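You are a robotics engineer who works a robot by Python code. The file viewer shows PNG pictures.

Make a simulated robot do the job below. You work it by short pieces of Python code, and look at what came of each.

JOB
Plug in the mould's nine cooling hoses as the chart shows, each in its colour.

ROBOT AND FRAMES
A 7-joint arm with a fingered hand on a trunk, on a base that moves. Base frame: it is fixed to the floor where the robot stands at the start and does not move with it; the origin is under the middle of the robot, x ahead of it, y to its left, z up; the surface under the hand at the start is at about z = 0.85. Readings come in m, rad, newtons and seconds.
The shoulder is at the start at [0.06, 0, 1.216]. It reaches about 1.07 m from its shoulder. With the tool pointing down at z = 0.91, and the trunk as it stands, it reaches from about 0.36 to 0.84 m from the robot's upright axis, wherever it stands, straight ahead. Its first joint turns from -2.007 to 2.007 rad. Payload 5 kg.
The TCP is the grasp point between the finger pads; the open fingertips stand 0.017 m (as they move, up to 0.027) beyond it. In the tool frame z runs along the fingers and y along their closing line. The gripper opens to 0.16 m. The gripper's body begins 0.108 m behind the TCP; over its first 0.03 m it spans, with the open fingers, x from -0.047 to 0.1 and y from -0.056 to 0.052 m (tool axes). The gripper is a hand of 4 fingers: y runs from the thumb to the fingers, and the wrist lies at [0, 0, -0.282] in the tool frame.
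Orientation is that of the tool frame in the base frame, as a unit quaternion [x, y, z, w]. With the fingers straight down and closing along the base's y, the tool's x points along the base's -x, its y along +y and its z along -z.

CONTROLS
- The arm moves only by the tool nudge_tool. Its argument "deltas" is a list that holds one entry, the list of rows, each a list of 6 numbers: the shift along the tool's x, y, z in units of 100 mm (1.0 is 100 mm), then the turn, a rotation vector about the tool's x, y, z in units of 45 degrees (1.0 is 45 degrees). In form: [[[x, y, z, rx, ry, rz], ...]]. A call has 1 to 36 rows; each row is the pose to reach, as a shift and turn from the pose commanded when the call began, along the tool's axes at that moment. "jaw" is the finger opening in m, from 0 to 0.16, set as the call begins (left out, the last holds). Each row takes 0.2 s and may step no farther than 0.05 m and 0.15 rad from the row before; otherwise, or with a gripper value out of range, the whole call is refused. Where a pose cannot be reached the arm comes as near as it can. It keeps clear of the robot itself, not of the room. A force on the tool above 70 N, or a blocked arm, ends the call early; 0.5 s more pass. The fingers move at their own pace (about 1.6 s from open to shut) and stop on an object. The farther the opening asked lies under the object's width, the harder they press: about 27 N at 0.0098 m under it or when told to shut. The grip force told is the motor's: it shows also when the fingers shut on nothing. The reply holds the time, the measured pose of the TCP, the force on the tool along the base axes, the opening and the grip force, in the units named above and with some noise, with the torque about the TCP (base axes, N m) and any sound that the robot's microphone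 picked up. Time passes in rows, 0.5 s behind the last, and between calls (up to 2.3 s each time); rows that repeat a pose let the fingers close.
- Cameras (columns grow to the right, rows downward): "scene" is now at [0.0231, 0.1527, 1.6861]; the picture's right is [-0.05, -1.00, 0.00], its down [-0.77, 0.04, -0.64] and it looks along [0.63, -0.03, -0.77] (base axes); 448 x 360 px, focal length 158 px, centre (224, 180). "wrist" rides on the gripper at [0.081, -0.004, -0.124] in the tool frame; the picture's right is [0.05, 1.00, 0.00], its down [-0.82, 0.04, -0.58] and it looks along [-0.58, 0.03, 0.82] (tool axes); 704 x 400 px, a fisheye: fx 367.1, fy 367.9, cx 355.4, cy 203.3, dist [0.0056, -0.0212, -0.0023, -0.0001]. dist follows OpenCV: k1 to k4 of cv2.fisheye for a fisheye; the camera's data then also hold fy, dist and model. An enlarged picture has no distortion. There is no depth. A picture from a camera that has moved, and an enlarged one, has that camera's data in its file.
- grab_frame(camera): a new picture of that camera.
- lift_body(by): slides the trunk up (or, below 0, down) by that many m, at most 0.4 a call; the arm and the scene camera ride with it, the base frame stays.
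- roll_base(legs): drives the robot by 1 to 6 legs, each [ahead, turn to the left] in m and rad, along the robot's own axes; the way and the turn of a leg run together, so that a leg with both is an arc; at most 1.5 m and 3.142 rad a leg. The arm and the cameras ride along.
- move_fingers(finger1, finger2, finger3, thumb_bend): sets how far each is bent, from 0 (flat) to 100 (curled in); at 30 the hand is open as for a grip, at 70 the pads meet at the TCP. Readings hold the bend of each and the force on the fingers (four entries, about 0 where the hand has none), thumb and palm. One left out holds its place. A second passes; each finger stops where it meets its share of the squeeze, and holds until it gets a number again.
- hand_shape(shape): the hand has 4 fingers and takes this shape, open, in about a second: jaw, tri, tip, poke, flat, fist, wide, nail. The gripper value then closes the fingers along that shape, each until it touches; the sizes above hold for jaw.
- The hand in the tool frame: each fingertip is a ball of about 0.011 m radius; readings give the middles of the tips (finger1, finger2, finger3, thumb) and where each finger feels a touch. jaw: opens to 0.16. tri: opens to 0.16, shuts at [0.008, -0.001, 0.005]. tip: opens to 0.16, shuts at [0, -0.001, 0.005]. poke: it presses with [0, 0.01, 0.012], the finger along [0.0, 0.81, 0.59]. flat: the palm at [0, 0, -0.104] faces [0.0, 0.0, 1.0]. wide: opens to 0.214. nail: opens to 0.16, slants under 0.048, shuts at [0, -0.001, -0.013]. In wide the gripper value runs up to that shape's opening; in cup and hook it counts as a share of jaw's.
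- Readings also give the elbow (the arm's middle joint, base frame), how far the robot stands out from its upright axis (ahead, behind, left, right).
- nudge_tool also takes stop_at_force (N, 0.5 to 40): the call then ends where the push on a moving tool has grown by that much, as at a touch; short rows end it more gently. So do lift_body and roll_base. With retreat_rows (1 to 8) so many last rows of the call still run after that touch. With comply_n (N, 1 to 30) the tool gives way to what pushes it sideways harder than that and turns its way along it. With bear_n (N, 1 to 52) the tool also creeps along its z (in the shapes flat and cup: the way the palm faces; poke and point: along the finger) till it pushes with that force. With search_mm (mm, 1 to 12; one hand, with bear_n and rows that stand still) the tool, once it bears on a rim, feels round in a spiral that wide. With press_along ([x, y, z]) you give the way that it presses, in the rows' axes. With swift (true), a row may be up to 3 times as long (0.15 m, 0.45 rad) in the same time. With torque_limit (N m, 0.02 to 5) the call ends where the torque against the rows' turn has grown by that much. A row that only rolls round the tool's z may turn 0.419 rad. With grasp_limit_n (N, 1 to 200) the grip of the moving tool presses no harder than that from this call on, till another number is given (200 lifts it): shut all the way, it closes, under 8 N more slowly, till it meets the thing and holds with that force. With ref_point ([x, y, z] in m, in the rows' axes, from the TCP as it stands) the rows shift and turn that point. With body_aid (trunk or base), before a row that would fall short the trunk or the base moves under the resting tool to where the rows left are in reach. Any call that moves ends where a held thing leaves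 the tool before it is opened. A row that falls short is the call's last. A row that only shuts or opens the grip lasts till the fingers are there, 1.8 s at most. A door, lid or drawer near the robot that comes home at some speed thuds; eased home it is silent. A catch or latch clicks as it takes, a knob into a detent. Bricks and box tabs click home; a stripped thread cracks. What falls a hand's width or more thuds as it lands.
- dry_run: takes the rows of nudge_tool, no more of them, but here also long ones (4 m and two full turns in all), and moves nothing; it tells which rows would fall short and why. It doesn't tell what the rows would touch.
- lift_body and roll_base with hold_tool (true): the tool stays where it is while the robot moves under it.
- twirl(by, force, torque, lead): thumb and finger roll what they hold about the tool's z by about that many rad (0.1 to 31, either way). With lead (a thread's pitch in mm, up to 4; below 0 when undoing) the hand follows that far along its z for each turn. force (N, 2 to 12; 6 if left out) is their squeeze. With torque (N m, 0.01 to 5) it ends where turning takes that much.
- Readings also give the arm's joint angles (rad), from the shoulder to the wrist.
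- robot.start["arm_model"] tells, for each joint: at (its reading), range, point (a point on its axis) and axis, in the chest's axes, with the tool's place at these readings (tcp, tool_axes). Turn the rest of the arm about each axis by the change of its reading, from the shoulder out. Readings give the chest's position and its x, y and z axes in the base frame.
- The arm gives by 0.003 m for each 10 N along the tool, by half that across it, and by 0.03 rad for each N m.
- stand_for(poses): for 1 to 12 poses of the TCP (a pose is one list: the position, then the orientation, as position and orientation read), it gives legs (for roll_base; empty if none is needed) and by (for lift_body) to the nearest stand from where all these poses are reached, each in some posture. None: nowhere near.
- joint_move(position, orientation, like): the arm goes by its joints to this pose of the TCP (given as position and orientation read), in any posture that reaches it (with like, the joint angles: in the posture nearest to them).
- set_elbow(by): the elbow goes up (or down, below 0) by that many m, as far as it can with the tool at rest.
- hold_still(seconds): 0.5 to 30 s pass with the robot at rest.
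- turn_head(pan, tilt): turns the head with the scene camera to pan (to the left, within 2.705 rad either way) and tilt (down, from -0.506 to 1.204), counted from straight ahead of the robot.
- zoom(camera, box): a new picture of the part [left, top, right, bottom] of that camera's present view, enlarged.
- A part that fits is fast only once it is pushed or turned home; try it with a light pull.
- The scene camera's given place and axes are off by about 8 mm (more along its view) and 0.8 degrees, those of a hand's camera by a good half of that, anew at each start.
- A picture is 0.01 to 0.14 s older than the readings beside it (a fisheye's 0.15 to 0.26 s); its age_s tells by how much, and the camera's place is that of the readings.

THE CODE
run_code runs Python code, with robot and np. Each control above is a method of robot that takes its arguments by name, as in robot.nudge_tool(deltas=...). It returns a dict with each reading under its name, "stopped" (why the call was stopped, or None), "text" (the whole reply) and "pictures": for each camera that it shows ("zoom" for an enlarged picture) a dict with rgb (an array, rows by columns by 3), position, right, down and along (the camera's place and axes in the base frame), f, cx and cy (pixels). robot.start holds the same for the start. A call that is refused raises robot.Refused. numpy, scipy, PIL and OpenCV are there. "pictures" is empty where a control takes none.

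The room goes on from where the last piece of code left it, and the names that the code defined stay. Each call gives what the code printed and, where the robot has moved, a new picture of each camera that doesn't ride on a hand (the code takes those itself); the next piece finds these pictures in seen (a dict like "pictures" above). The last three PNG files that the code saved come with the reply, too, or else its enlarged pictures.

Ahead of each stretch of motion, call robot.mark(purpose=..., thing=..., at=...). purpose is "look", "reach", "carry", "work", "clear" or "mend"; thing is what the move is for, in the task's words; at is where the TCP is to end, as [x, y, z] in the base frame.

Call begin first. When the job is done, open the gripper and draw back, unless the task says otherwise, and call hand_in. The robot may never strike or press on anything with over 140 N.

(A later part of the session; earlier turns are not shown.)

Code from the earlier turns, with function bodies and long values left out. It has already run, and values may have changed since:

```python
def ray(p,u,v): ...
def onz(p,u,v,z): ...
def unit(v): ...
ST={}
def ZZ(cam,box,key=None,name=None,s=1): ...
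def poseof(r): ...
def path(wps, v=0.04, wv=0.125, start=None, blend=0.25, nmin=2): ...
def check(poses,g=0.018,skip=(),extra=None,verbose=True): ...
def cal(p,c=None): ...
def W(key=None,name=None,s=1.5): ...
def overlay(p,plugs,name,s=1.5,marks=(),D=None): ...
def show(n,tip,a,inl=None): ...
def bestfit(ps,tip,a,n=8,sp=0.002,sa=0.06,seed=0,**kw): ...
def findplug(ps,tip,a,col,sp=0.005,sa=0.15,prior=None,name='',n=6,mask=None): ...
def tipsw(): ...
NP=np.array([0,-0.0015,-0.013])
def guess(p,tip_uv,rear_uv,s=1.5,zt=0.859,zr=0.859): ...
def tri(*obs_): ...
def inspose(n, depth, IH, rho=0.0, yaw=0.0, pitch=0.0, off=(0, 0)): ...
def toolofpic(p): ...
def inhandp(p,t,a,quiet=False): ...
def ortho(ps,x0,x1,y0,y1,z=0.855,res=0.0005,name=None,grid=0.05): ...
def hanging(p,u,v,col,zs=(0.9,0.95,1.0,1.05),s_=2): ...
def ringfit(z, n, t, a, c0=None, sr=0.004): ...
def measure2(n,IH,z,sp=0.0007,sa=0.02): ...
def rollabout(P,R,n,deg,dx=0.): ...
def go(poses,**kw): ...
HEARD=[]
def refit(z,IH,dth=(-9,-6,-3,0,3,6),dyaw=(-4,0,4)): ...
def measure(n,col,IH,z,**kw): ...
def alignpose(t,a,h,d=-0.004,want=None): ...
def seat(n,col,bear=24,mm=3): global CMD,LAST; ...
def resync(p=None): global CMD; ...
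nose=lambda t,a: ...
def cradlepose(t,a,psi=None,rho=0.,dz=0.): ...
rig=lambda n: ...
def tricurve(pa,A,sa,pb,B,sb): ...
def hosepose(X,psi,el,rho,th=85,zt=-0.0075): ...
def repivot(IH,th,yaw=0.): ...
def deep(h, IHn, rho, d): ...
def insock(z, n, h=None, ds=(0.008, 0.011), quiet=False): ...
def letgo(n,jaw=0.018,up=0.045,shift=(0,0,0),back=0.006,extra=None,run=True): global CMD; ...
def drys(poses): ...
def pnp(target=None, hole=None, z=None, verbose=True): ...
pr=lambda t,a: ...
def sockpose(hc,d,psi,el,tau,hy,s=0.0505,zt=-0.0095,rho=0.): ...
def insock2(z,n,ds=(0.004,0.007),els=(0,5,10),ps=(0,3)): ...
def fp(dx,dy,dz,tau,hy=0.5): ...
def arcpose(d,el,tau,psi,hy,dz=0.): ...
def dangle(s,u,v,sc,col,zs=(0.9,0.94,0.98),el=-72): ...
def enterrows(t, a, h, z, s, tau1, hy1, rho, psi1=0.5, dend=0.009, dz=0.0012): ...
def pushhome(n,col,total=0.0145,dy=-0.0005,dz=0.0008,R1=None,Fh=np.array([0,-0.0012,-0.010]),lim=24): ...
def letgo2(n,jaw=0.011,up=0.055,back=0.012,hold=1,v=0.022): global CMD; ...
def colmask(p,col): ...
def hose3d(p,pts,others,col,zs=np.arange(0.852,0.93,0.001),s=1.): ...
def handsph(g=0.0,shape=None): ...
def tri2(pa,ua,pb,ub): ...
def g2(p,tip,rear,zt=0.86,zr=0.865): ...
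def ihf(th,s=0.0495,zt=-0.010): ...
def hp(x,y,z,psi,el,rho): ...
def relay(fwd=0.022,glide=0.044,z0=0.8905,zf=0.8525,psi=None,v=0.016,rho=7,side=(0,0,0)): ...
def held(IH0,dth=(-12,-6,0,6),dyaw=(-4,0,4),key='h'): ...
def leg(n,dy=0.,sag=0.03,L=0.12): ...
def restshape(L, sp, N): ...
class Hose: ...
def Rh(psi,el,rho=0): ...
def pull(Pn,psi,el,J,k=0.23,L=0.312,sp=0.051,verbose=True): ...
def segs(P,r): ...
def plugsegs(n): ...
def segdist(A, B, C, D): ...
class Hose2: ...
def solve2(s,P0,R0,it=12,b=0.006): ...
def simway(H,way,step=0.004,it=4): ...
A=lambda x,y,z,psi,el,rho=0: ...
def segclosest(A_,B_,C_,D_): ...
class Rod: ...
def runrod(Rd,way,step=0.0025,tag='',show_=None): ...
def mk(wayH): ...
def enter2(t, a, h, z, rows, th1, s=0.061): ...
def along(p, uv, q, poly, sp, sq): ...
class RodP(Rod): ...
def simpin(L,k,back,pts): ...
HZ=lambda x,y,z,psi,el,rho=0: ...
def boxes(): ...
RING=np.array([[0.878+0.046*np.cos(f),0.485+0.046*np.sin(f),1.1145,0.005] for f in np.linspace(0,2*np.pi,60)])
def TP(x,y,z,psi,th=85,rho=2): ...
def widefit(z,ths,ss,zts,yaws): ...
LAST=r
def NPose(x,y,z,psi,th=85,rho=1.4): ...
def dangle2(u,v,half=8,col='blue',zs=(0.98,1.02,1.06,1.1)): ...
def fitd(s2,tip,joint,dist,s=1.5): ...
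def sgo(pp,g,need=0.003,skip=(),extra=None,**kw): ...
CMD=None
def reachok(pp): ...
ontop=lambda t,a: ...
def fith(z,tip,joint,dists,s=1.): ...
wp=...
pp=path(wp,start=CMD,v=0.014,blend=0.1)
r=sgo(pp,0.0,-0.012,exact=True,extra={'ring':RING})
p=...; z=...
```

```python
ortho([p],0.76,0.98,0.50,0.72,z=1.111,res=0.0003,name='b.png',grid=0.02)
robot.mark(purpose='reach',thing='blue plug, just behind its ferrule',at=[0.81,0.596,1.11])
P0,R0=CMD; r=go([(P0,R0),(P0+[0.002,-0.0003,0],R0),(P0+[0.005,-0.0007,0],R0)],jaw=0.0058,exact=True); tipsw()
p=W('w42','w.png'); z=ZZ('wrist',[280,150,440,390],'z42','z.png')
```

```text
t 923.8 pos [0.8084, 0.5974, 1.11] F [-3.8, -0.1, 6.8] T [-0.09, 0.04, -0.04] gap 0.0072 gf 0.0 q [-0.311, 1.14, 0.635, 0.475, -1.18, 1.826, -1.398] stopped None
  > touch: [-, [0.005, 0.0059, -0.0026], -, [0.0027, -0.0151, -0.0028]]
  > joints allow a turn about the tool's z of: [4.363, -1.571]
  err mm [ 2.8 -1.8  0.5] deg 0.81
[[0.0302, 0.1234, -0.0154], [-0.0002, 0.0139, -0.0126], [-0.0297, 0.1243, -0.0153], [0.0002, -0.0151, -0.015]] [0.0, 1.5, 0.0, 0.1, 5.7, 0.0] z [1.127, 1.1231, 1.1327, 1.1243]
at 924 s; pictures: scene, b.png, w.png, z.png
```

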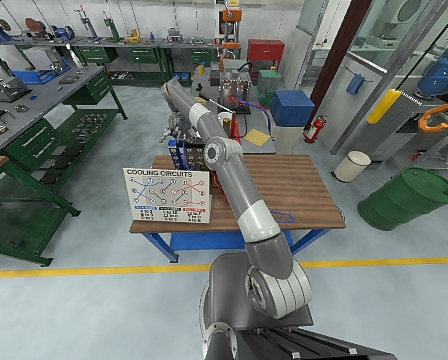

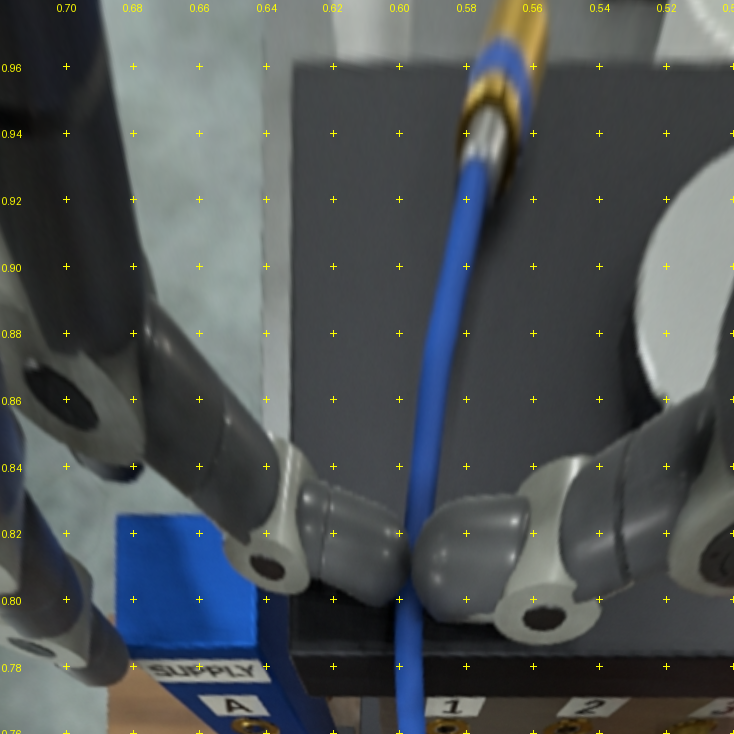

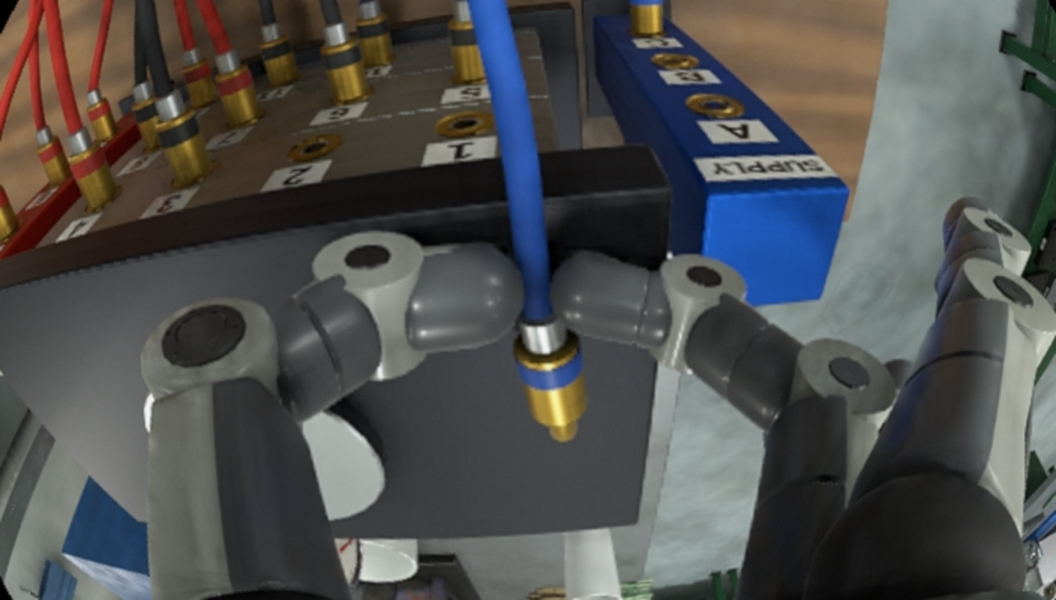

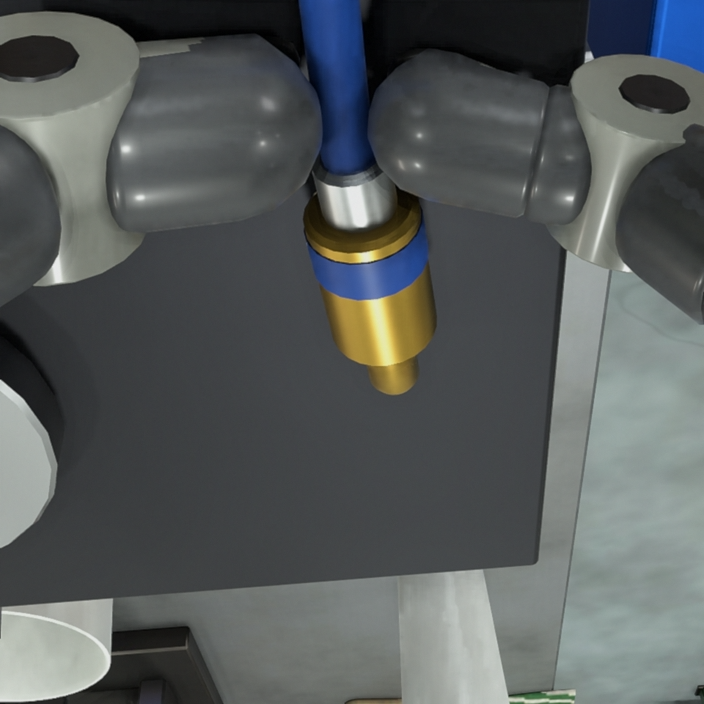

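```python
t0,a0=guess(p,(562,432),(541,325),zt=1.12,zr=1.12); t1,a1=findplug([z],t0,a0,'blue',name='top',prior=ontop); inhandp(z,t1,a1); overlay(z,[(t1,a1)],'o.png',1)
```

```text
len 0.04878239380562212
top tip [0.8669 0.602  1.1215] psi 4.0 el 2.5 inl (117, 496)
  in hand: s 0.0611 off [0.0005 0.0012 0.0038] theta 86.6 yaw 12.7 tip [-0.059   0.0131 -0.0057]
at 924 s; pictures: o.png
```

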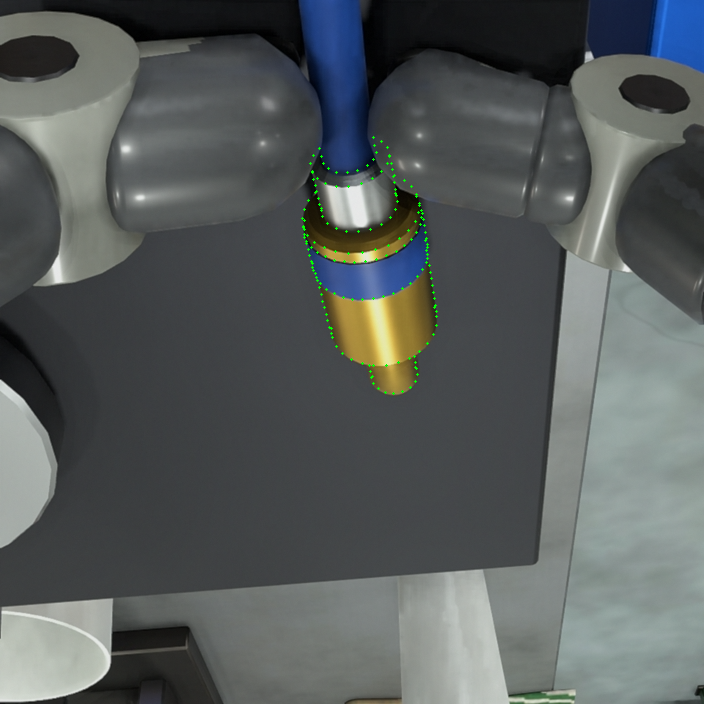

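```python
P0,R0=CMD; c=P0+R0@NP
G1=NPose(c[0]+0.001,c[1],P0[2],-3,84,2.5); G=NPose(c[0]+0.002,c[1]+0.0005,P0[2]-0.001,1,83.5,2.5)
r=go([G1,G],exact=True); r=go([G]*3,jaw=0,exact=True); tipsw()
robot.mark(purpose='carry',thing='blue plug to B',at=[0.716,0.671,0.967])
pp=path([(G[0]+[-0.002,0,0.008],G[1]),(G[0]+[-0.02,0.004,0.02],G[1])],start=CMD,v=0.011,blend=0.1)
r=go(pp,exact=True); z,t,a,IH=held(ihf(86,0.062,-0.009),dyaw=(-4,0,4,8))
```

```text
t 924.4 pos [0.81, 0.5974, 1.1101] F [-2.7, -0.2, 11.1] T [-0.07, 0.02, 0.0] gap 0.0066 gf 0.0 q [-0.298, 1.134, 0.648, 0.496, -1.173, 1.798, -1.536] stopped None
  > touch: [-, [0.0054, 0.0054, -0.002], -, [0.005, -0.0131, -0.0025]]
  > joints allow a turn about the tool's z of: [4.538, -1.396]
  err mm [ 2.6 -2.5  1.6] deg 0.89
t 925.5 pos [0.8105, 0.5972, 1.1094] F [-2.2, -2.7, 6.4] T [-0.11, 0.03, 0.01] gap 0.0035 gf 27.2 q [-0.297, 1.134, 0.648, 0.499, -1.173, 1.794, -1.536] stopped None
  > mean force: [-2.14, -1.04, 9.28]
  > touch: [-, [-0.0076, 0.0029, -0.013], -, [0.0035, -0.0123, -0.005]]
  > joints allow a turn about the tool's z of: [4.538, -1.396]
  err mm [ 3.1 -2.7  0.9] deg 0.96
[[0.0296, 0.1115, -0.005], [0.0, 0.0091, -0.0138], [-0.03, 0.1117, -0.0053], [0.0006, -0.013, -0.0165]] [0.0, 0.3, 0.0, 0.0, 8.9, 0.0] z [1.1146, 1.1234, 1.1216, 1.1253]
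t 927.0 pos [0.7931, 0.6016, 1.1245] F [-0.5, -0.3, -2.0] T [-0.02, 0.0, 0.0] gap 0.0001 gf 26.7 q [-0.267, 1.056, 0.667, 0.628, -1.145, 1.763, -1.473] stopped None
  > touch: [-, [-0.0084, 0.004, -0.0104], -, [-0.0088, -0.0045, -0.0111]]
  > joints allow a turn about the tool's z of: [4.538, -1.571]
  err mm [ 5.7 -2.3 -4. ] deg 1.09
held tip [0.8503 0.605  1.1421] psi 2.1 el 8.5 inl 103
  in hand: s 0.0607 off [-0.0001  0.0011  0.0039] theta 92.6 yaw 2.0 tip [-0.0607  0.0017 -0.0118]
at 927 s; pictures: scene, o.png
```

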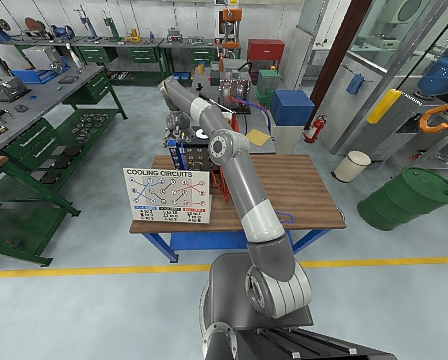

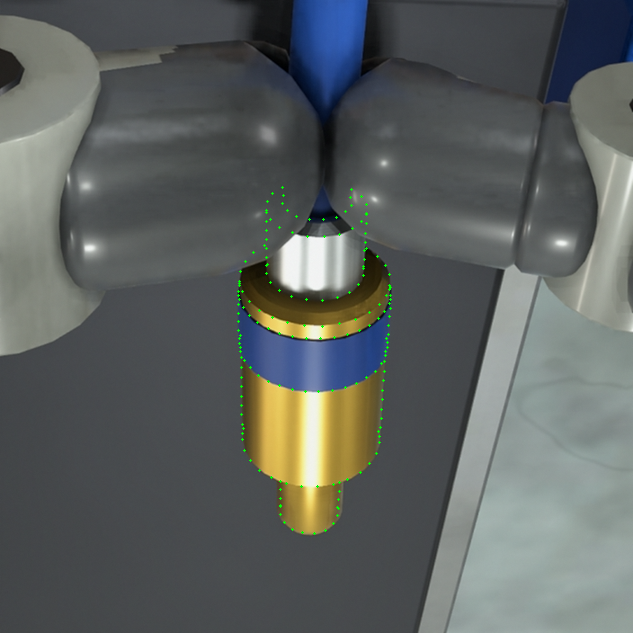

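```python
IHp=ihf(89,0.0607,-0.009)
G=inspose('B',-0.018,IHp,2,0,0); print(G[0])
wp=[NPose(0.735,0.62,1.13,0,85,2),NPose(0.712,0.648,1.095,-1,88,2),NPose(0.714,0.668,1.02,-1,90,2),G]
pp=path(wp,start=CMD,v=0.02,blend=0.15)
r=sgo(pp,0.0,0.004,exact=True)
if r: p=W('w43','w.png'); z=ZZ('wrist',[280,150,430,330]); ZLAST=z; t,a,h,IH=measure('B','blue',IH,z,dth=(-9,-6,-3,0,3))
```

```text
[0.7173 0.6715 0.965 ]
14 rows; ik err 0.0001 q [-0.28  1.15  0.72  0.93 -1.09  1.44 -1.11] 
  clear: [(0.0182, ('f3', 'postL'), 0), (0.0207, ('th', 'top'), 0), (0.0222, ('f2', 'top'), 0), (0.0227, ('cam', 'chart'), 11), (0.0247, ('palm', 'top'), 13), (0.0305, ('palm', 'postL'), 13)]
t 930.3 pos [0.7227, 0.6696, 0.9607] F [-0.2, -0.1, -0.7] T [-0.01, -0.02, 0.03] gap 0.0001 gf 26.6 q [-0.286, 1.175, 0.724, 0.894, -1.112, 1.47, -1.119] stopped None
  > touch: [-, [-0.0091, 0.0039, -0.0111], -, [-0.0092, -0.0052, -0.0129]]
  > joints allow a turn about the tool's z of: [4.363, -1.92]
  err mm [ 5.4 -1.9 -4.3] deg 0.66
held tip [0.7811 0.67   0.972 ] psi 0.5 el 2.1 inl 89
  in hand: s 0.0604 off [-0.0001  0.0008  0.003 ] theta 91.3 yaw 1.2 tip [-0.0604  0.0006 -0.0114]
  hole off [0.6 1.3] ring [0.6 0.8] r 5.3 sc 0.59  tip-hole mm [-14.7  -1.5  -3.3]
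at 930 s; pictures: scene, w.png, o.png
```

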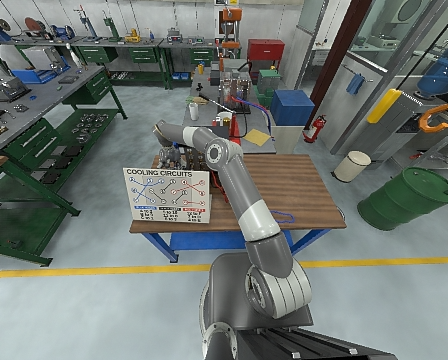

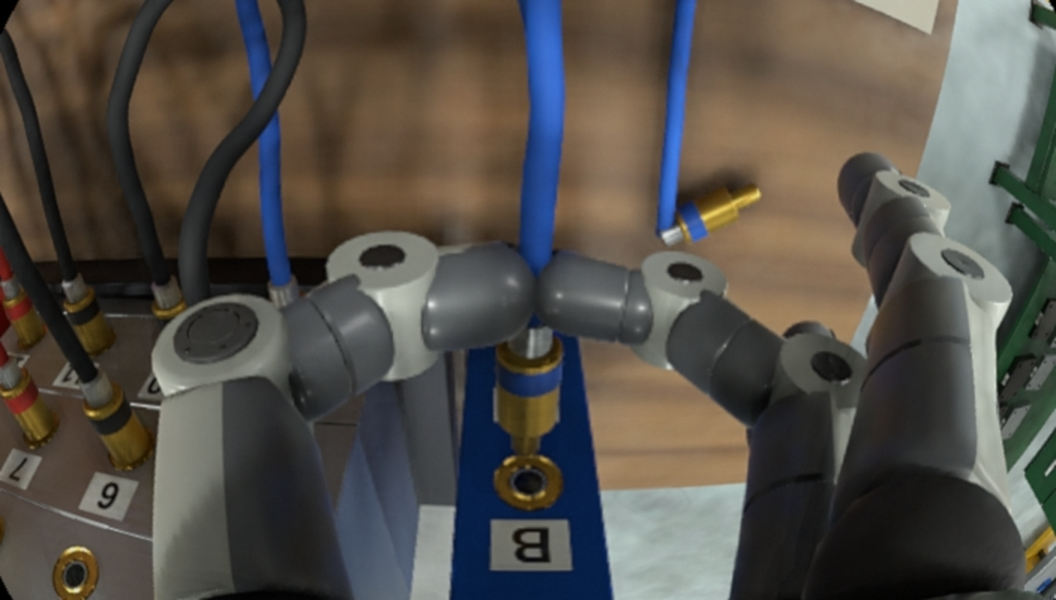

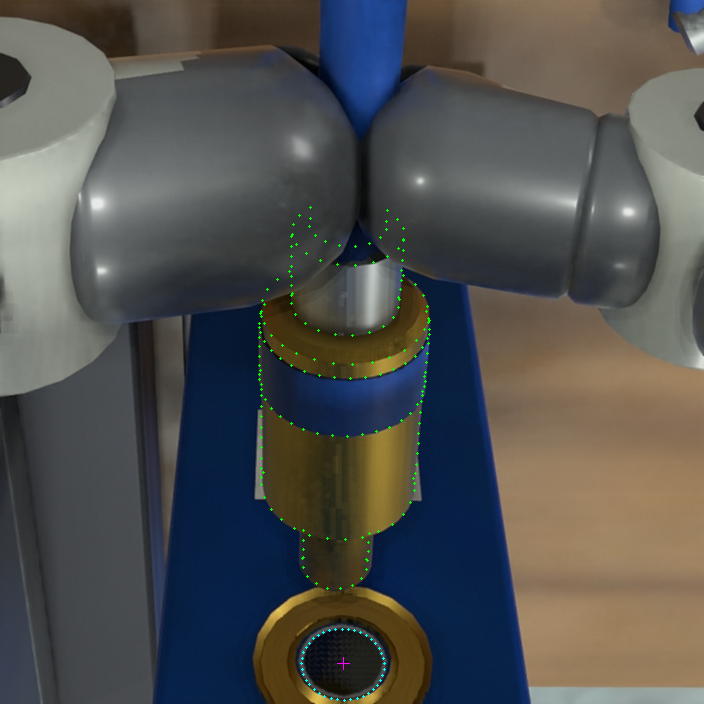

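```python
robot.mark(purpose='work',thing='blue plug into B',at=[0.752,0.671,0.965])
pp=enter2(t,a,h,z,[(-0.011,0.05,1),(-0.006,0.12,1),(-0.003,0.2,1)],81,s=0.0605)
r=sgo(pp,0.0,0.001,exact=True)
z=ZZ('wrist',[280,150,430,330]); ZLAST=z; t,a,h,IH=measure('B','blue',IH,z,dth=(-3,0,3))
```

```text
3 rows; ik err 0.0001 q [-0.3   1.18  0.72  0.84 -1.11  1.5  -1.15] 
  clear: [(0.0135, ('palm', 'top'), 2), (0.0188, ('palm', 'postL'), 2), (0.0278, ('f3', 'postL'), 2), (0.0297, ('palm', 'mould'), 2), (0.0298, ('cam', 'chart'), 0), (0.0391, ('th', 'p5'), 2)]
t 931.5 pos [0.7319, 0.6731, 0.9623] F [-0.5, 0.4, -1.0] T [-0.01, -0.06, 0.02] gap 0.0001 gf 27.1 q [-0.314, 1.206, 0.709, 0.801, -1.114, 1.52, -1.169] stopped None
  > touch: [-, [-0.0084, 0.0039, -0.0108], -, [-0.0089, -0.0046, -0.0122]]
  > joints allow a turn about the tool's z of: [4.363, -1.745]
  err mm [ 2.9 -0.7 -6. ] deg 0.65
held tip [0.7929 0.6707 0.9753] psi -0.2 el 2.2 inl 105
  in hand: s 0.0605 off [-0.0001  0.0008  0.0032] theta 91.5 yaw 1.0 tip [-0.0606  0.0004 -0.0114]
  hole off [0.3 2.2] ring [0.2 0.6] r 4.5 sc -0.09  tip-hole mm [-2.9 -0.5  0.7]
at 932 s; pictures: scene, o.png
```

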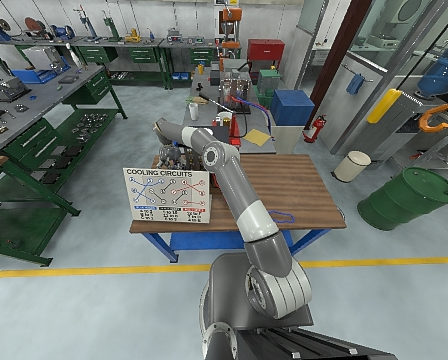

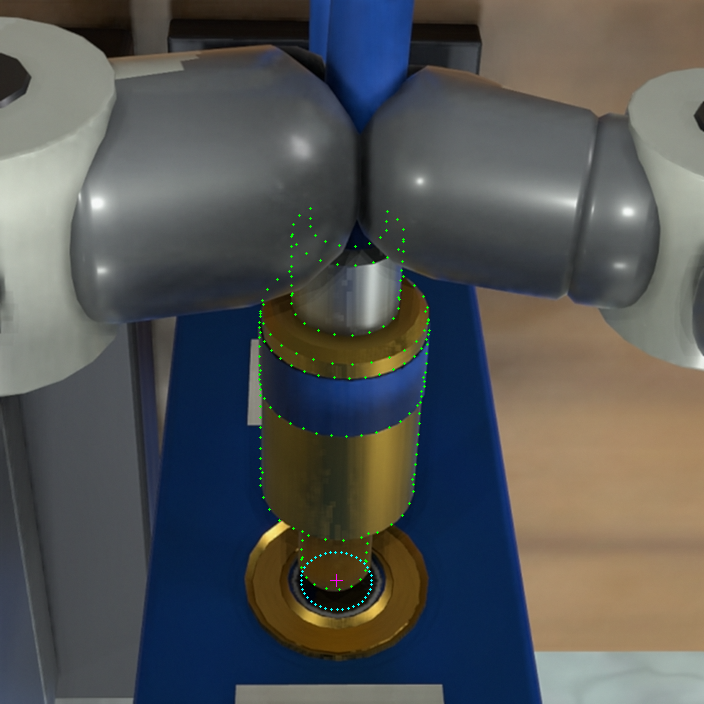

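```python
pp=enter2(t,a,h+[0,0,0.0003],z,[(-0.001,0.3,1),(0.0015,0.45,1),(0.004,0.62,0.6),(0.007,0.83,0.3),(0.0095,1,0.15)],81,s=0.0605)
r=sgo(pp,0.0,0.001,exact=True,stop_at_force=13); tipsw()
z=ZZ('wrist',[280,150,430,330]); ZLAST=z; t,a,h=insock2(z,'B')
```

```text
5 rows; ik err 0.0000 q [-0.28  1.12  0.71  1.   -1.15  1.3  -0.96] 
  clear: [(0.0134, ('palm', 'top'), 0), (0.0186, ('palm', 'postL'), 0), (0.0277, ('f3', 'postL'), 0), (0.0297, ('palm', 'mould'), 0), (0.0358, ('cam', 'chart'), 0), (0.0366, ('th', 'p5'), 1)]
t 933.1 pos [0.7439, 0.6732, 0.9622] F [-5.0, 0.4, -1.7] T [0.02, -0.03, -0.03] gap 0.0001 gf 27.3 q [-0.29, 1.133, 0.696, 0.976, -1.15, 1.311, -0.974] stopped None
  > touch: [-, [-0.008, 0.0043, -0.0099], -, [-0.008, -0.0057, -0.0111]]
  > joints allow a turn about the tool's z of: [4.887, -1.92]
  err mm [ 1.  -1.1 -6.5] deg 0.86
[[0.0298, 0.0954, 0.0048], [-0.0001, 0.0092, -0.012], [-0.0303, 0.0939, 0.0053], [0.0004, -0.0122, -0.0141]] [0.0, 0.7, 0.0, 0.0, 2.4, 0.0] z [0.9555, 0.9743, 0.9642, 0.9757]
  hole off [0.  0.2]
  depth 5.3 psi -2.2 el 1.3 inl 87
  depth 5.3 psi -2.3 el 1.2 inl 83
  depth 6.2 psi -1.8 el 5.2 inl 44
  in hand: s 0.0603 off [0.0002 0.0011 0.002 ] theta 82.5 yaw -1.2 tip [-0.0595 -0.0017 -0.0031]
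at 933 s; pictures: scene, o.png
```

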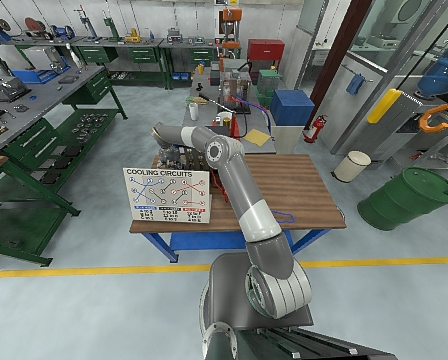

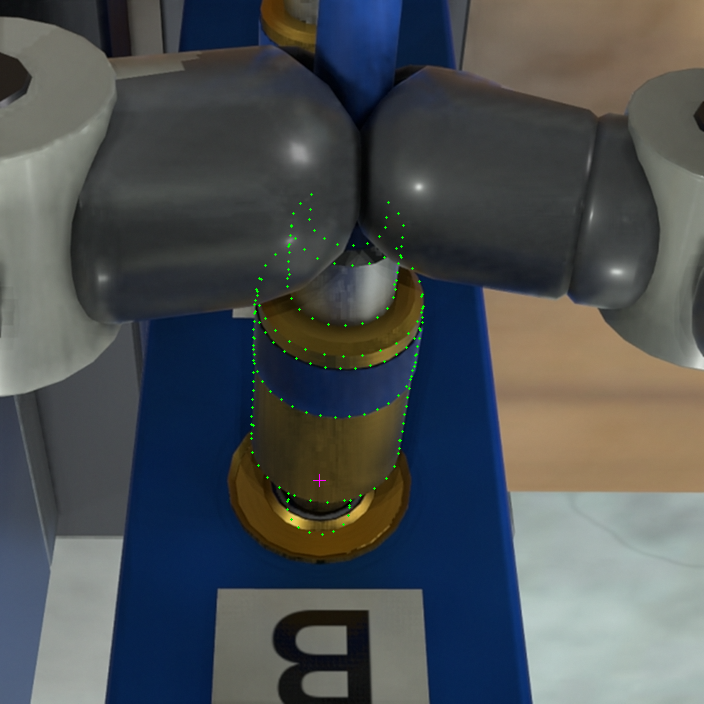

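```python
ok=pushhome('B','blue',total=0.0165,dy=-0.002,dz=0.001); print(ok,HEARD[-2:])
z=ZZ('wrist',[280,150,430,330]); ZLAST=z; t,a,h=insock2(z,'B',ds=(0.010,0.013))
```

```text
t 934.5 pos [0.7526, 0.6729, 0.9643] F [-22.6, -3.7, -0.3] T [0.07, -0.21, -0.05] gap 0.0001 gf 26.8 q [-0.302, 1.161, 0.688, 0.909, -1.143, 1.344, -1.023] stopped None
  > touch: [-, [-0.0065, 0.0045, -0.0099], -, [-0.008, -0.006, -0.011]]
  > joints allow a turn about the tool's z of: [4.189, -1.92]
  > heard: snap
  err mm [-6.8  0.7 -5.4] deg 0.96
[[0.0298, 0.0954, 0.0048], [-0.0001, 0.0092, -0.012], [-0.0303, 0.0939, 0.0053], [0.0004, -0.0122, -0.0141]] [0.1, 2.6, 0.0, 0.1, 9.8, 0.0] z [0.9579, 0.9764, 0.9663, 0.9778]
True [(895.4, 'heard: thud, thud'), (934.5, 'heard: snap')]
  hole off [1.  0.2]
  depth 12.9 psi -1.1 el 0.1 inl 74
  depth 9.8 psi -0.3 el 2.4 inl 26
  depth 8.0 psi -0.8 el 7.1 inl 26
  in hand: s 0.0591 off [0.0002 0.0008 0.0016] theta 81.5 yaw -0.1 tip [-0.0582 -0.0008 -0.0027]
at 934 s; pictures: scene, o.png
```

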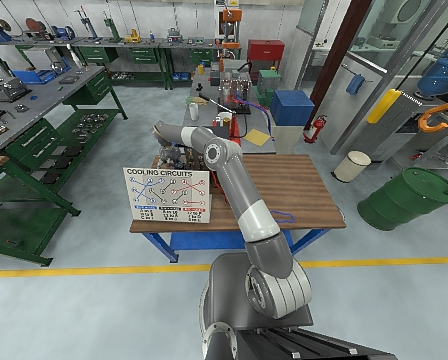

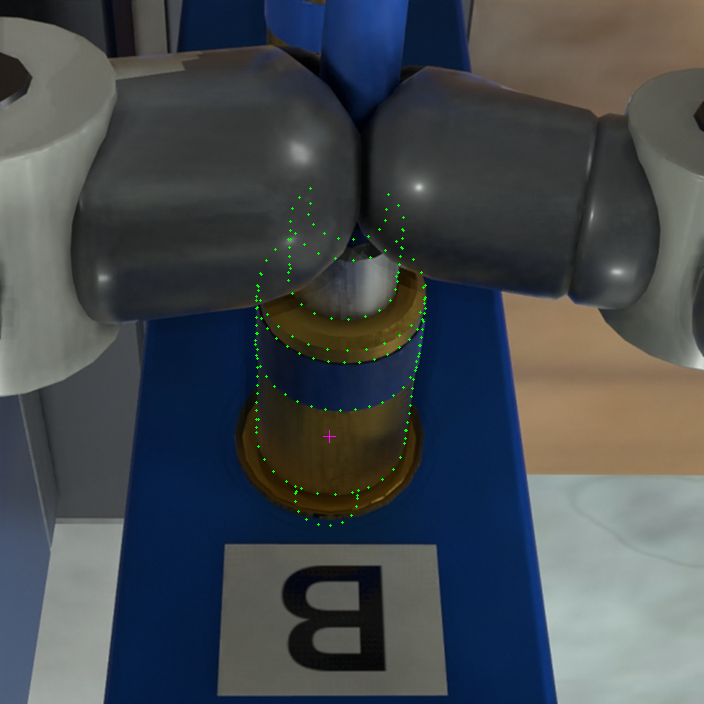

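```python
r=letgo2('B',jaw=0.013,up=0.03,back=0.008); print(HEARD[-2:])
p=W('w44','w.png'); ortho([ST['w43'],p],0.58,0.90,0.52,0.90,z=0.855,res=0.0005,name='b.png')
print('B2 free',[np.round(onz(cal(ST['w43']),u/1.5,v/1.5,0.8545),4) for u,v in[(666,228),(672,160),(679,85),(686,10)]])
```

```text
t 937.9 pos [0.741, 0.6696, 0.9947] F [0.2, 0.1, 0.1] T [-0.01, -0.03, -0.02] gap 0.0137 gf 0.1 q [-0.281, 1.077, 0.695, 0.997, -1.127, 1.344, -0.997] stopped None
  > joints allow a turn about the tool's z of: [4.189, -1.92]
  err mm [ 2.6 -0.9 -4.5] deg 0.73
[[0.0302, 0.124, -0.0148], [-0.0013, 0.0173, -0.012], [-0.0305, 0.1243, -0.0161], [0.0001, -0.0199, -0.014]] [0.1, 0.0, 0.0, 0.1, 0.0, 0.0] z [1.0083, 1.0073, 1.019, 1.0079]
[(895.4, 'heard: thud, thud'), (934.5, 'heard: snap')]
B2 free [array([0.7634, 0.7391, 0.8545]), array([0.7284, 0.7363, 0.8545]), array([0.6932, 0.7342, 0.8545]), array([0.66  , 0.7331, 0.8545])]
at 938 s; pictures: scene, w.png, b.png
```

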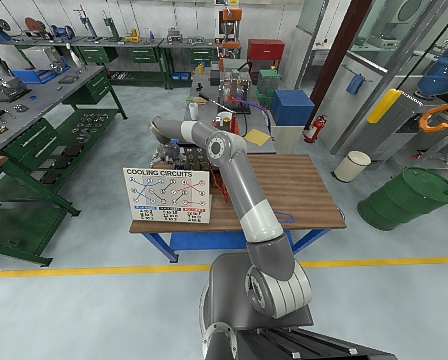

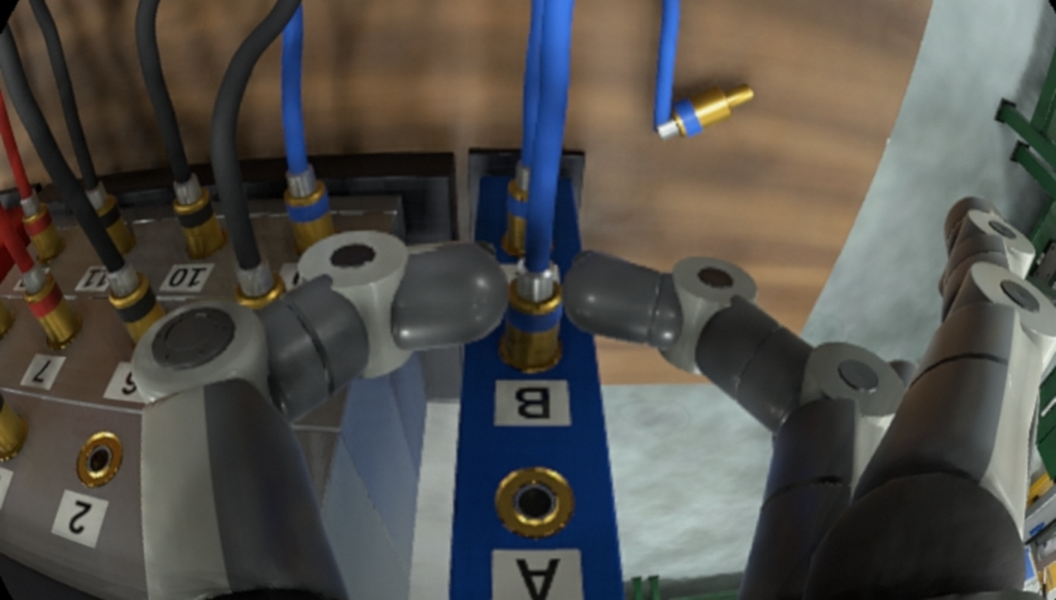

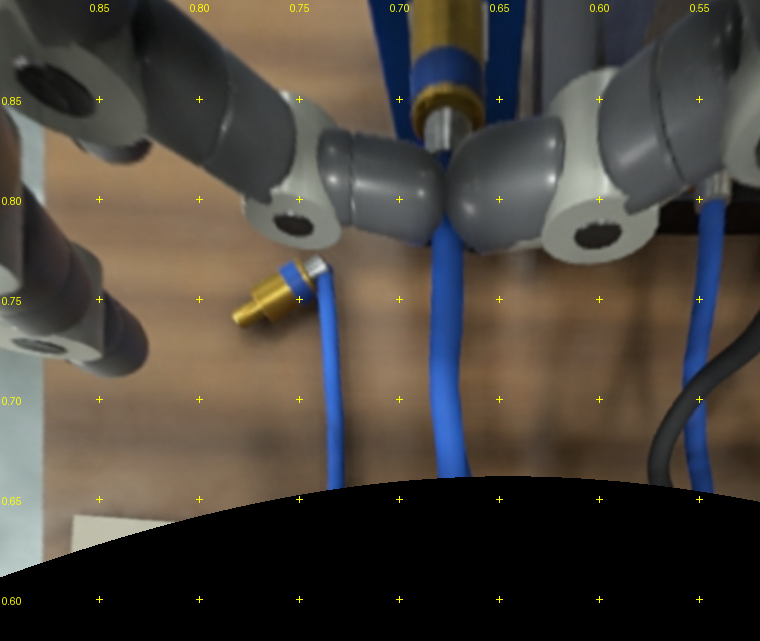

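```python
wp=[NPose(0.725,0.72,1.0,1,85,3),NPose(0.715,0.752,0.965,2,86,4),NPose(0.710,0.752,0.90,3,87,4),NPose(0.708,0.738,0.874,3,87,3),NPose(0.708,0.7365,0.863,3,87,2)]
pp=path(wp,start=CMD,v=0.02,blend=0.12)
robot.mark(purpose='reach',thing='free end of blue hose from C',at=[0.708,0.736,0.85])
check(pp+[NPose(0.708,0.736,0.8465,3,87,1.4)],0.017,skip=('table',))
r=sgo(pp,0.017,0.005,exact=True,jaw=0.017); tipsw()
if r: p=W('w45','w.png'); ortho([p],0.62,0.82,0.62,0.86,z=0.855,res=0.0003,name='b.png',grid=0.02)
```

```text
13 rows; ik err 0.0002 q [-0.46  1.41  0.68  0.67 -1.13  1.37 -1.1 ] 
  clear: [(0.0075, ('fore', 'chart'), 12), (0.013, ('cam', 'chart'), 4), (0.0199, ('f1', 'plate'), 12), (0.0268, ('palm', 'top'), 0), (0.0307, ('palm', 'postL'), 0), (0.0375, ('f3', 'postL'), 0)]
12 rows; ik err 0.0002 q [-0.45  1.38  0.68  0.7  -1.13  1.37 -1.1 ] 
  clear: [(0.0115, ('palm', 'pB'), 11), (0.013, ('cam', 'chart'), 4), (0.0139, ('th', 'pB'), 7), (0.0141, ('th', 'table'), 11), (0.0146, ('th', 'pC'), 11), (0.016, ('f2', 'table'), 11)]
t 940.8 pos [0.7097, 0.7365, 0.8594] F [0.7, 0.4, 1.0] T [-0.16, 0.0, -0.05] gap 0.0167 gf 0.1 q [-0.471, 1.375, 0.639, 0.667, -1.089, 1.4, -1.122] stopped None
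  > joints allow a turn about the tool's z of: [4.189, -1.92]
  err mm [ 1.1 -2.  -3.6] deg 1.09
[[0.0302, 0.124, -0.0148], [0.0003, 0.0187, -0.0115], [-0.0305, 0.1243, -0.0161], [-0.0003, -0.0211, -0.0128]] [0.0, 0.1, 0.1, 0.0, 0.0, 0.1] z [0.8754, 0.8713, 0.8795, 0.8718]
at 941 s; pictures: scene, w.png, b.png
```

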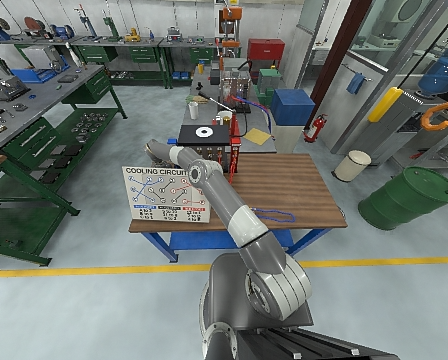

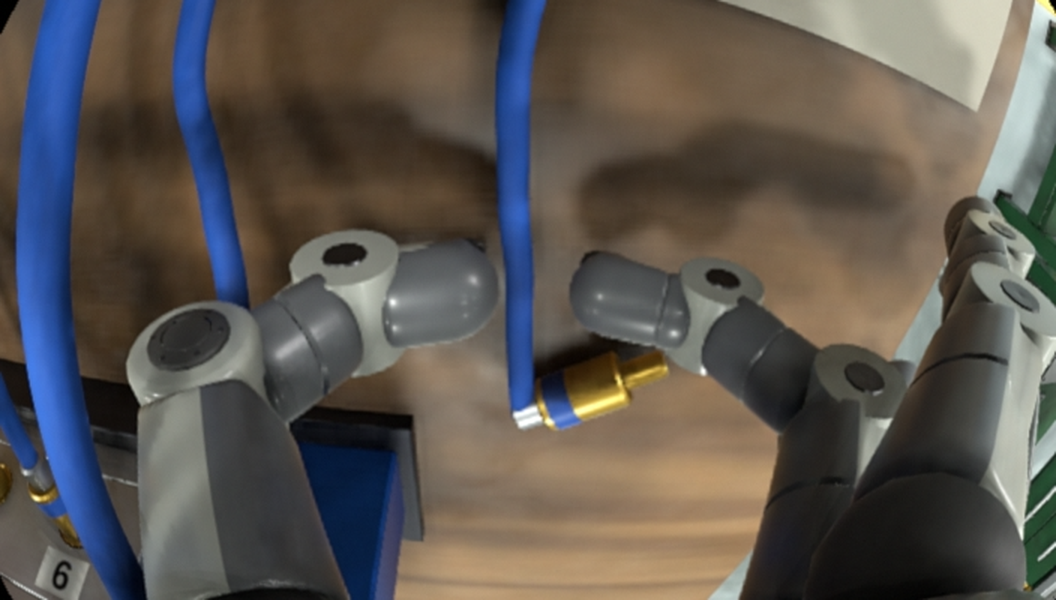

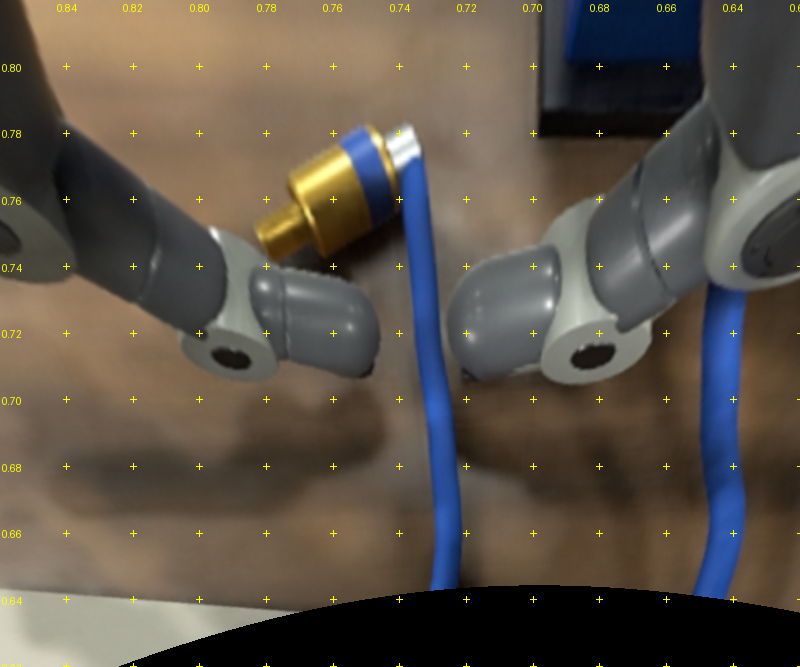

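```python
G=NPose(0.709,0.7335,0.848,4,88,1.4)
pp=path([G],start=CMD,v=0.007,blend=0.1)
r=sgo(pp,0.017,-0.01,exact=True,stop_at_force=12); tipsw()
if CMD is None: G=poseof(LAST)
r=go([G]*4,jaw=0,exact=True); tipsw()
robot.mark(purpose='carry',thing='free end of blue hose from C, to the mould top to straighten its plug',at=[0.76,0.62,1.19])
pp=path([NPose(0.709,0.736,0.862,4,88,3),NPose(0.710,0.745,0.885,3,87,4)],start=CMD,v=0.011,blend=0.1)
r=sgo(pp,0.0,-0.03,exact=True); tipsw(); p=W('w46','w.png')
```

```text
4 rows; ik err 0.0001 q [-0.47  1.4   0.64  0.65 -1.09  1.4  -1.16] 
  clear: [(-0.0007, ('th', 'table'), 3), (0.0008, ('f2', 'table'), 3), (0.0043, ('f1', 'table'), 3), (0.0049, ('palm', 'pB'), 3), (0.0064, ('f3', 'table'), 3), (0.0088, ('fore', 'chart'), 3)]
t 942.6 pos [0.7115, 0.7337, 0.8479] F [0.3, 1.4, 8.7] T [-0.43, -0.04, 0.02] gap 0.0174 gf 0.1 q [-0.494, 1.424, 0.627, 0.581, -1.091, 1.45, -1.199] stopped None
  > touch: [-, [0.0035, 0.0158, -0.0019], -, [0.0, -0.0212, -0.0017]]
  > joints allow a turn about the tool's z of: [4.363, -1.745]
  err mm [ 2.2 -1.6 -0.1] deg 0.94
[[0.0302, 0.124, -0.0148], [0.0003, 0.0187, -0.0115], [-0.0305, 0.1243, -0.0161], [0.0, -0.0204, -0.0147]] [0.1, 1.1, 0.0, 0.1, 3.1, 0.0] z [0.8629, 0.8596, 0.866, 0.8624]
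t 943.9 pos [0.7115, 0.7338, 0.848] F [-0.2, 0.0, 9.2] T [-0.35, -0.06, 0.03] gap 0.003 gf 26.9 q [-0.49, 1.421, 0.628, 0.588, -1.089, 1.445, -1.194] stopped None
  > mean force: [0.19, 0.71, 10.14]
  > touch: [-, [0.0003, 0.0101, -0.002], -, [-0.0008, -0.016, -0.0022]]
  > joints allow a turn about the tool's z of: [4.363, -1.745]
  err mm [ 2.2 -1.5  0. ] deg 0.95
[[0.03, 0.1234, -0.0144], [-0.0004, 0.01, -0.0117], [-0.0296, 0.1234, -0.014], [0.0, -0.0157, -0.0153]] [0.0, 1.9, 0.0, 0.0, 2.6, 0.0] z [0.8629, 0.8598, 0.8642, 0.8631]
6 rows; ik err 0.0001 q [-0.45  1.33  0.67  0.7  -1.07  1.38 -1.12] 
  clear: [(-0.0109, ('f1', 'table'), 0), (-0.0088, ('f3', 'table'), 0), (0.0032, ('th', 'table'), 0), (0.0044, ('f2', 'table'), 0), (0.0051, ('palm', 'pB'), 0), (0.012, ('fore', 'chart'), 0)]
t 945.9 pos [0.7123, 0.7446, 0.8803] F [0.3, 0.1, -0.4] T [-0.04, 0.02, 0.05] gap 0.0 gf 26.9 q [-0.469, 1.36, 0.649, 0.642, -1.059, 1.417, -1.157] stopped None
  > joints allow a turn about the tool's z of: [4.363, -1.92]
  err mm [ 1.7 -2.8 -4.7] deg 0.99
[[0.0295, 0.0943, 0.0039], [-0.0008, 0.0079, -0.0119], [-0.03, 0.0942, 0.0043], [0.0011, -0.0134, -0.0136]] [0.0, 0.0, 0.1, 0.0, 0.1, 0.0] z [0.8808, 0.8927, 0.8828, 0.893]
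at 946 s; pictures: scene, w.png
```

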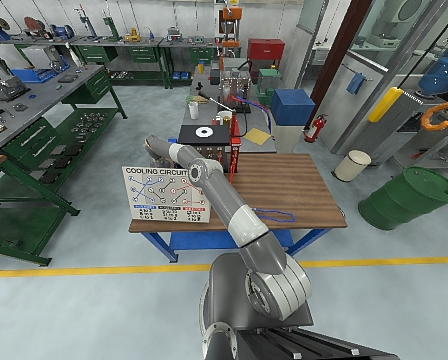

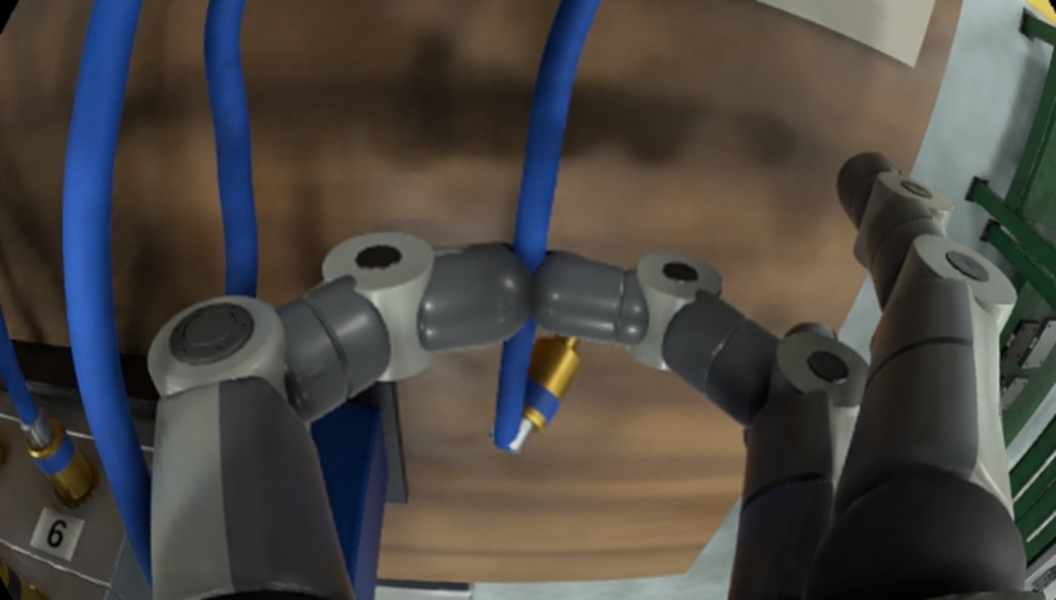

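```python
wp=[NPose(0.710,0.757,0.93,2,87,4),NPose(0.712,0.757,0.985,1,87,5),NPose(0.708,0.738,1.06,-2,84,4),NPose(0.705,0.70,1.135,-6,79,3),NPose(0.725,0.65,1.18,-10,75,3),NPose(0.785,0.608,1.183,-9,73,3)]
pp=path(wp,start=CMD,v=0.022,blend=0.15)
r=sgo(pp,0.0,0.005,exact=True); tipsw(); print(HEARD[-1])
if r: p=W('w47','w.png'); z=ZZ('wrist',[270,170,440,360],'z47','z.png')
```

```text
21 rows; ik err 0.0001 q [-0.27  0.85  0.6   0.86 -1.1   1.56 -1.11] 
  clear: [(0.0069, ('cam', 'chart'), 5), (0.02, ('th', 'pB'), 1), (0.0252, ('th', 'pC'), 0), (0.0344, ('f1', 'table'), 0), (0.0347, ('palm', 'pB'), 0), (0.0376, ('f3', 'table'), 0)]
t 950.5 pos [0.7926, 0.6095, 1.1781] F [-0.6, 0.4, -1.0] T [-0.02, -0.02, 0.0] gap 0.0 gf 26.9 q [-0.297, 0.874, 0.569, 0.813, -1.098, 1.587, -1.133] stopped None
  > joints allow a turn about the tool's z of: [4.189, -1.92]
  err mm [ 3.5 -0.  -4.9] deg 1.10
[[0.0295, 0.0943, 0.0039], [-0.0008, 0.0079, -0.0119], [-0.03, 0.0942, 0.0043], [0.0011, -0.0134, -0.0136]] [0.0, 0.1, 0.0, 0.0, 0.0, 0.0] z [1.1696, 1.19, 1.1862, 1.1903]
(934.5, 'heard: snap')
at 952 s; pictures: scene, w.png, z.png
```

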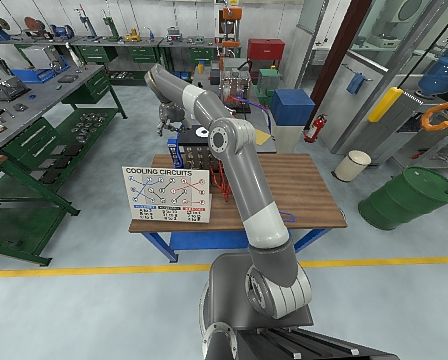

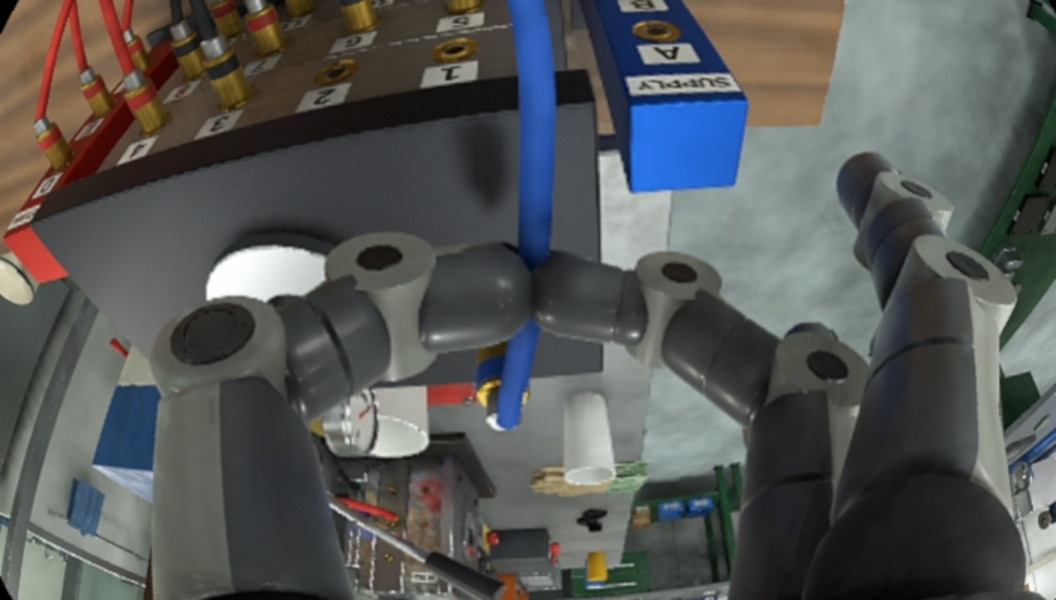

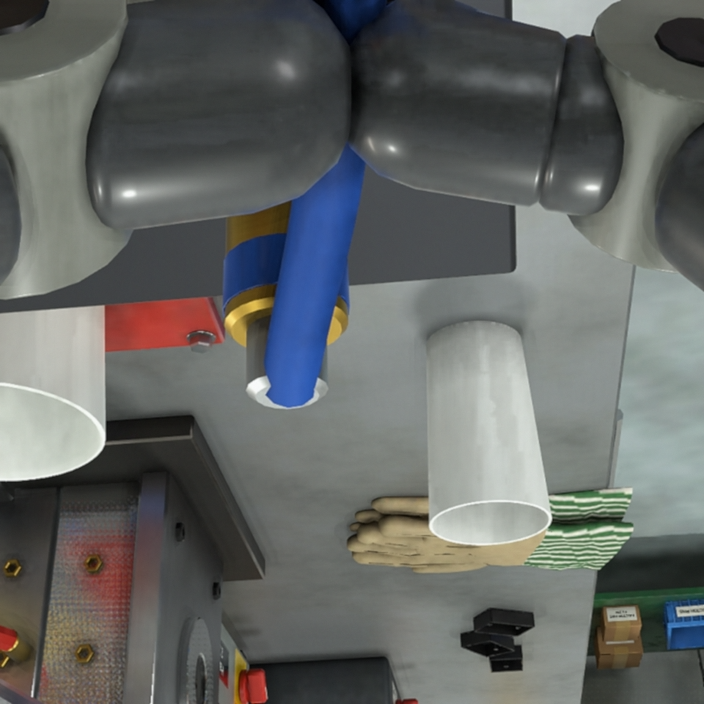

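```python
q=cal(z); o,d=ray(q,287,388); dist=q['f']*0.0116/83; J=o+unit(d)*dist; print(dist,J,J-poseof(LAST)[0])
o,d=ray(q,286,320); dist2=q['f']*0.018/124; print(dist2,o+unit(d)*dist2)
```

```text
0.17717253012048192 [0.8421 0.5944 1.1983] [ 0.0495 -0.0151  0.0202]
0.1840209677419355 [0.8438 0.5939 1.1869]
at 952 s; pictures: none, as the robot has not moved
```

```python
wp=[NPose(0.825,0.598,1.170,-5,71,3),NPose(0.845,0.595,1.156,-3,70,3),NPose(0.844,0.595,1.143,-3,70,3),NPose(0.827,0.596,1.143,-3,74,3),NPose(0.810,0.597,1.135,-3,78,3),NPose(0.801,0.5975,1.122,-3,82,3),NPose(0.799,0.598,1.1105,-3,84,2.5)]
pp=path(wp,start=CMD,v=0.014,blend=0.1)
robot.mark(purpose='work',thing='straighten blue plug on the mould top',at=[0.80,0.598,1.11])
r=sgo(pp,0.0,-0.012,exact=True,extra={'ring':RING}); tipsw()
if r: p=W('w48','w.png'); z=ZZ('wrist',[280,150,440,390],'z48','z.png')
```

```text
12 rows; ik err 0.0001 q [-0.3   1.07  0.58  0.58 -1.07  1.76 -1.45] 
  clear: [(-0.0007, ('f3', 'postL'), 11), (0.0013, ('th', 'top'), 11), (0.0028, ('f2', 'top'), 11), (0.0114, ('f1', 'postL'), 10), (0.0189, ('f2', 'postL'), 11), (0.0219, ('th', 'mould'), 11)]
t 954.9 pos [0.8037, 0.5986, 1.1102] F [2.4, 0.7, 7.9] T [-0.08, 0.02, 0.02] gap 0.0 gf 27.5 q [-0.323, 1.098, 0.536, 0.511, -1.066, 1.801, -1.484] stopped None
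  > touch: [-, -, -, [0.0057, -0.0085, -0.003]]
  > joints allow a turn about the tool's z of: [4.538, -1.571]
  err mm [ 3.2 -1.4 -0.3] deg 0.67
[[0.0295, 0.0943, 0.0039], [-0.0003, 0.0079, -0.0129], [-0.03, 0.0942, 0.0043], [0.0007, -0.012, -0.0148]] [0.1, 0.0, 0.0, 0.1, 7.8, 0.0] z [1.1068, 1.1233, 1.1125, 1.1244]
at 955 s; pictures: scene, w.png, z.png
```

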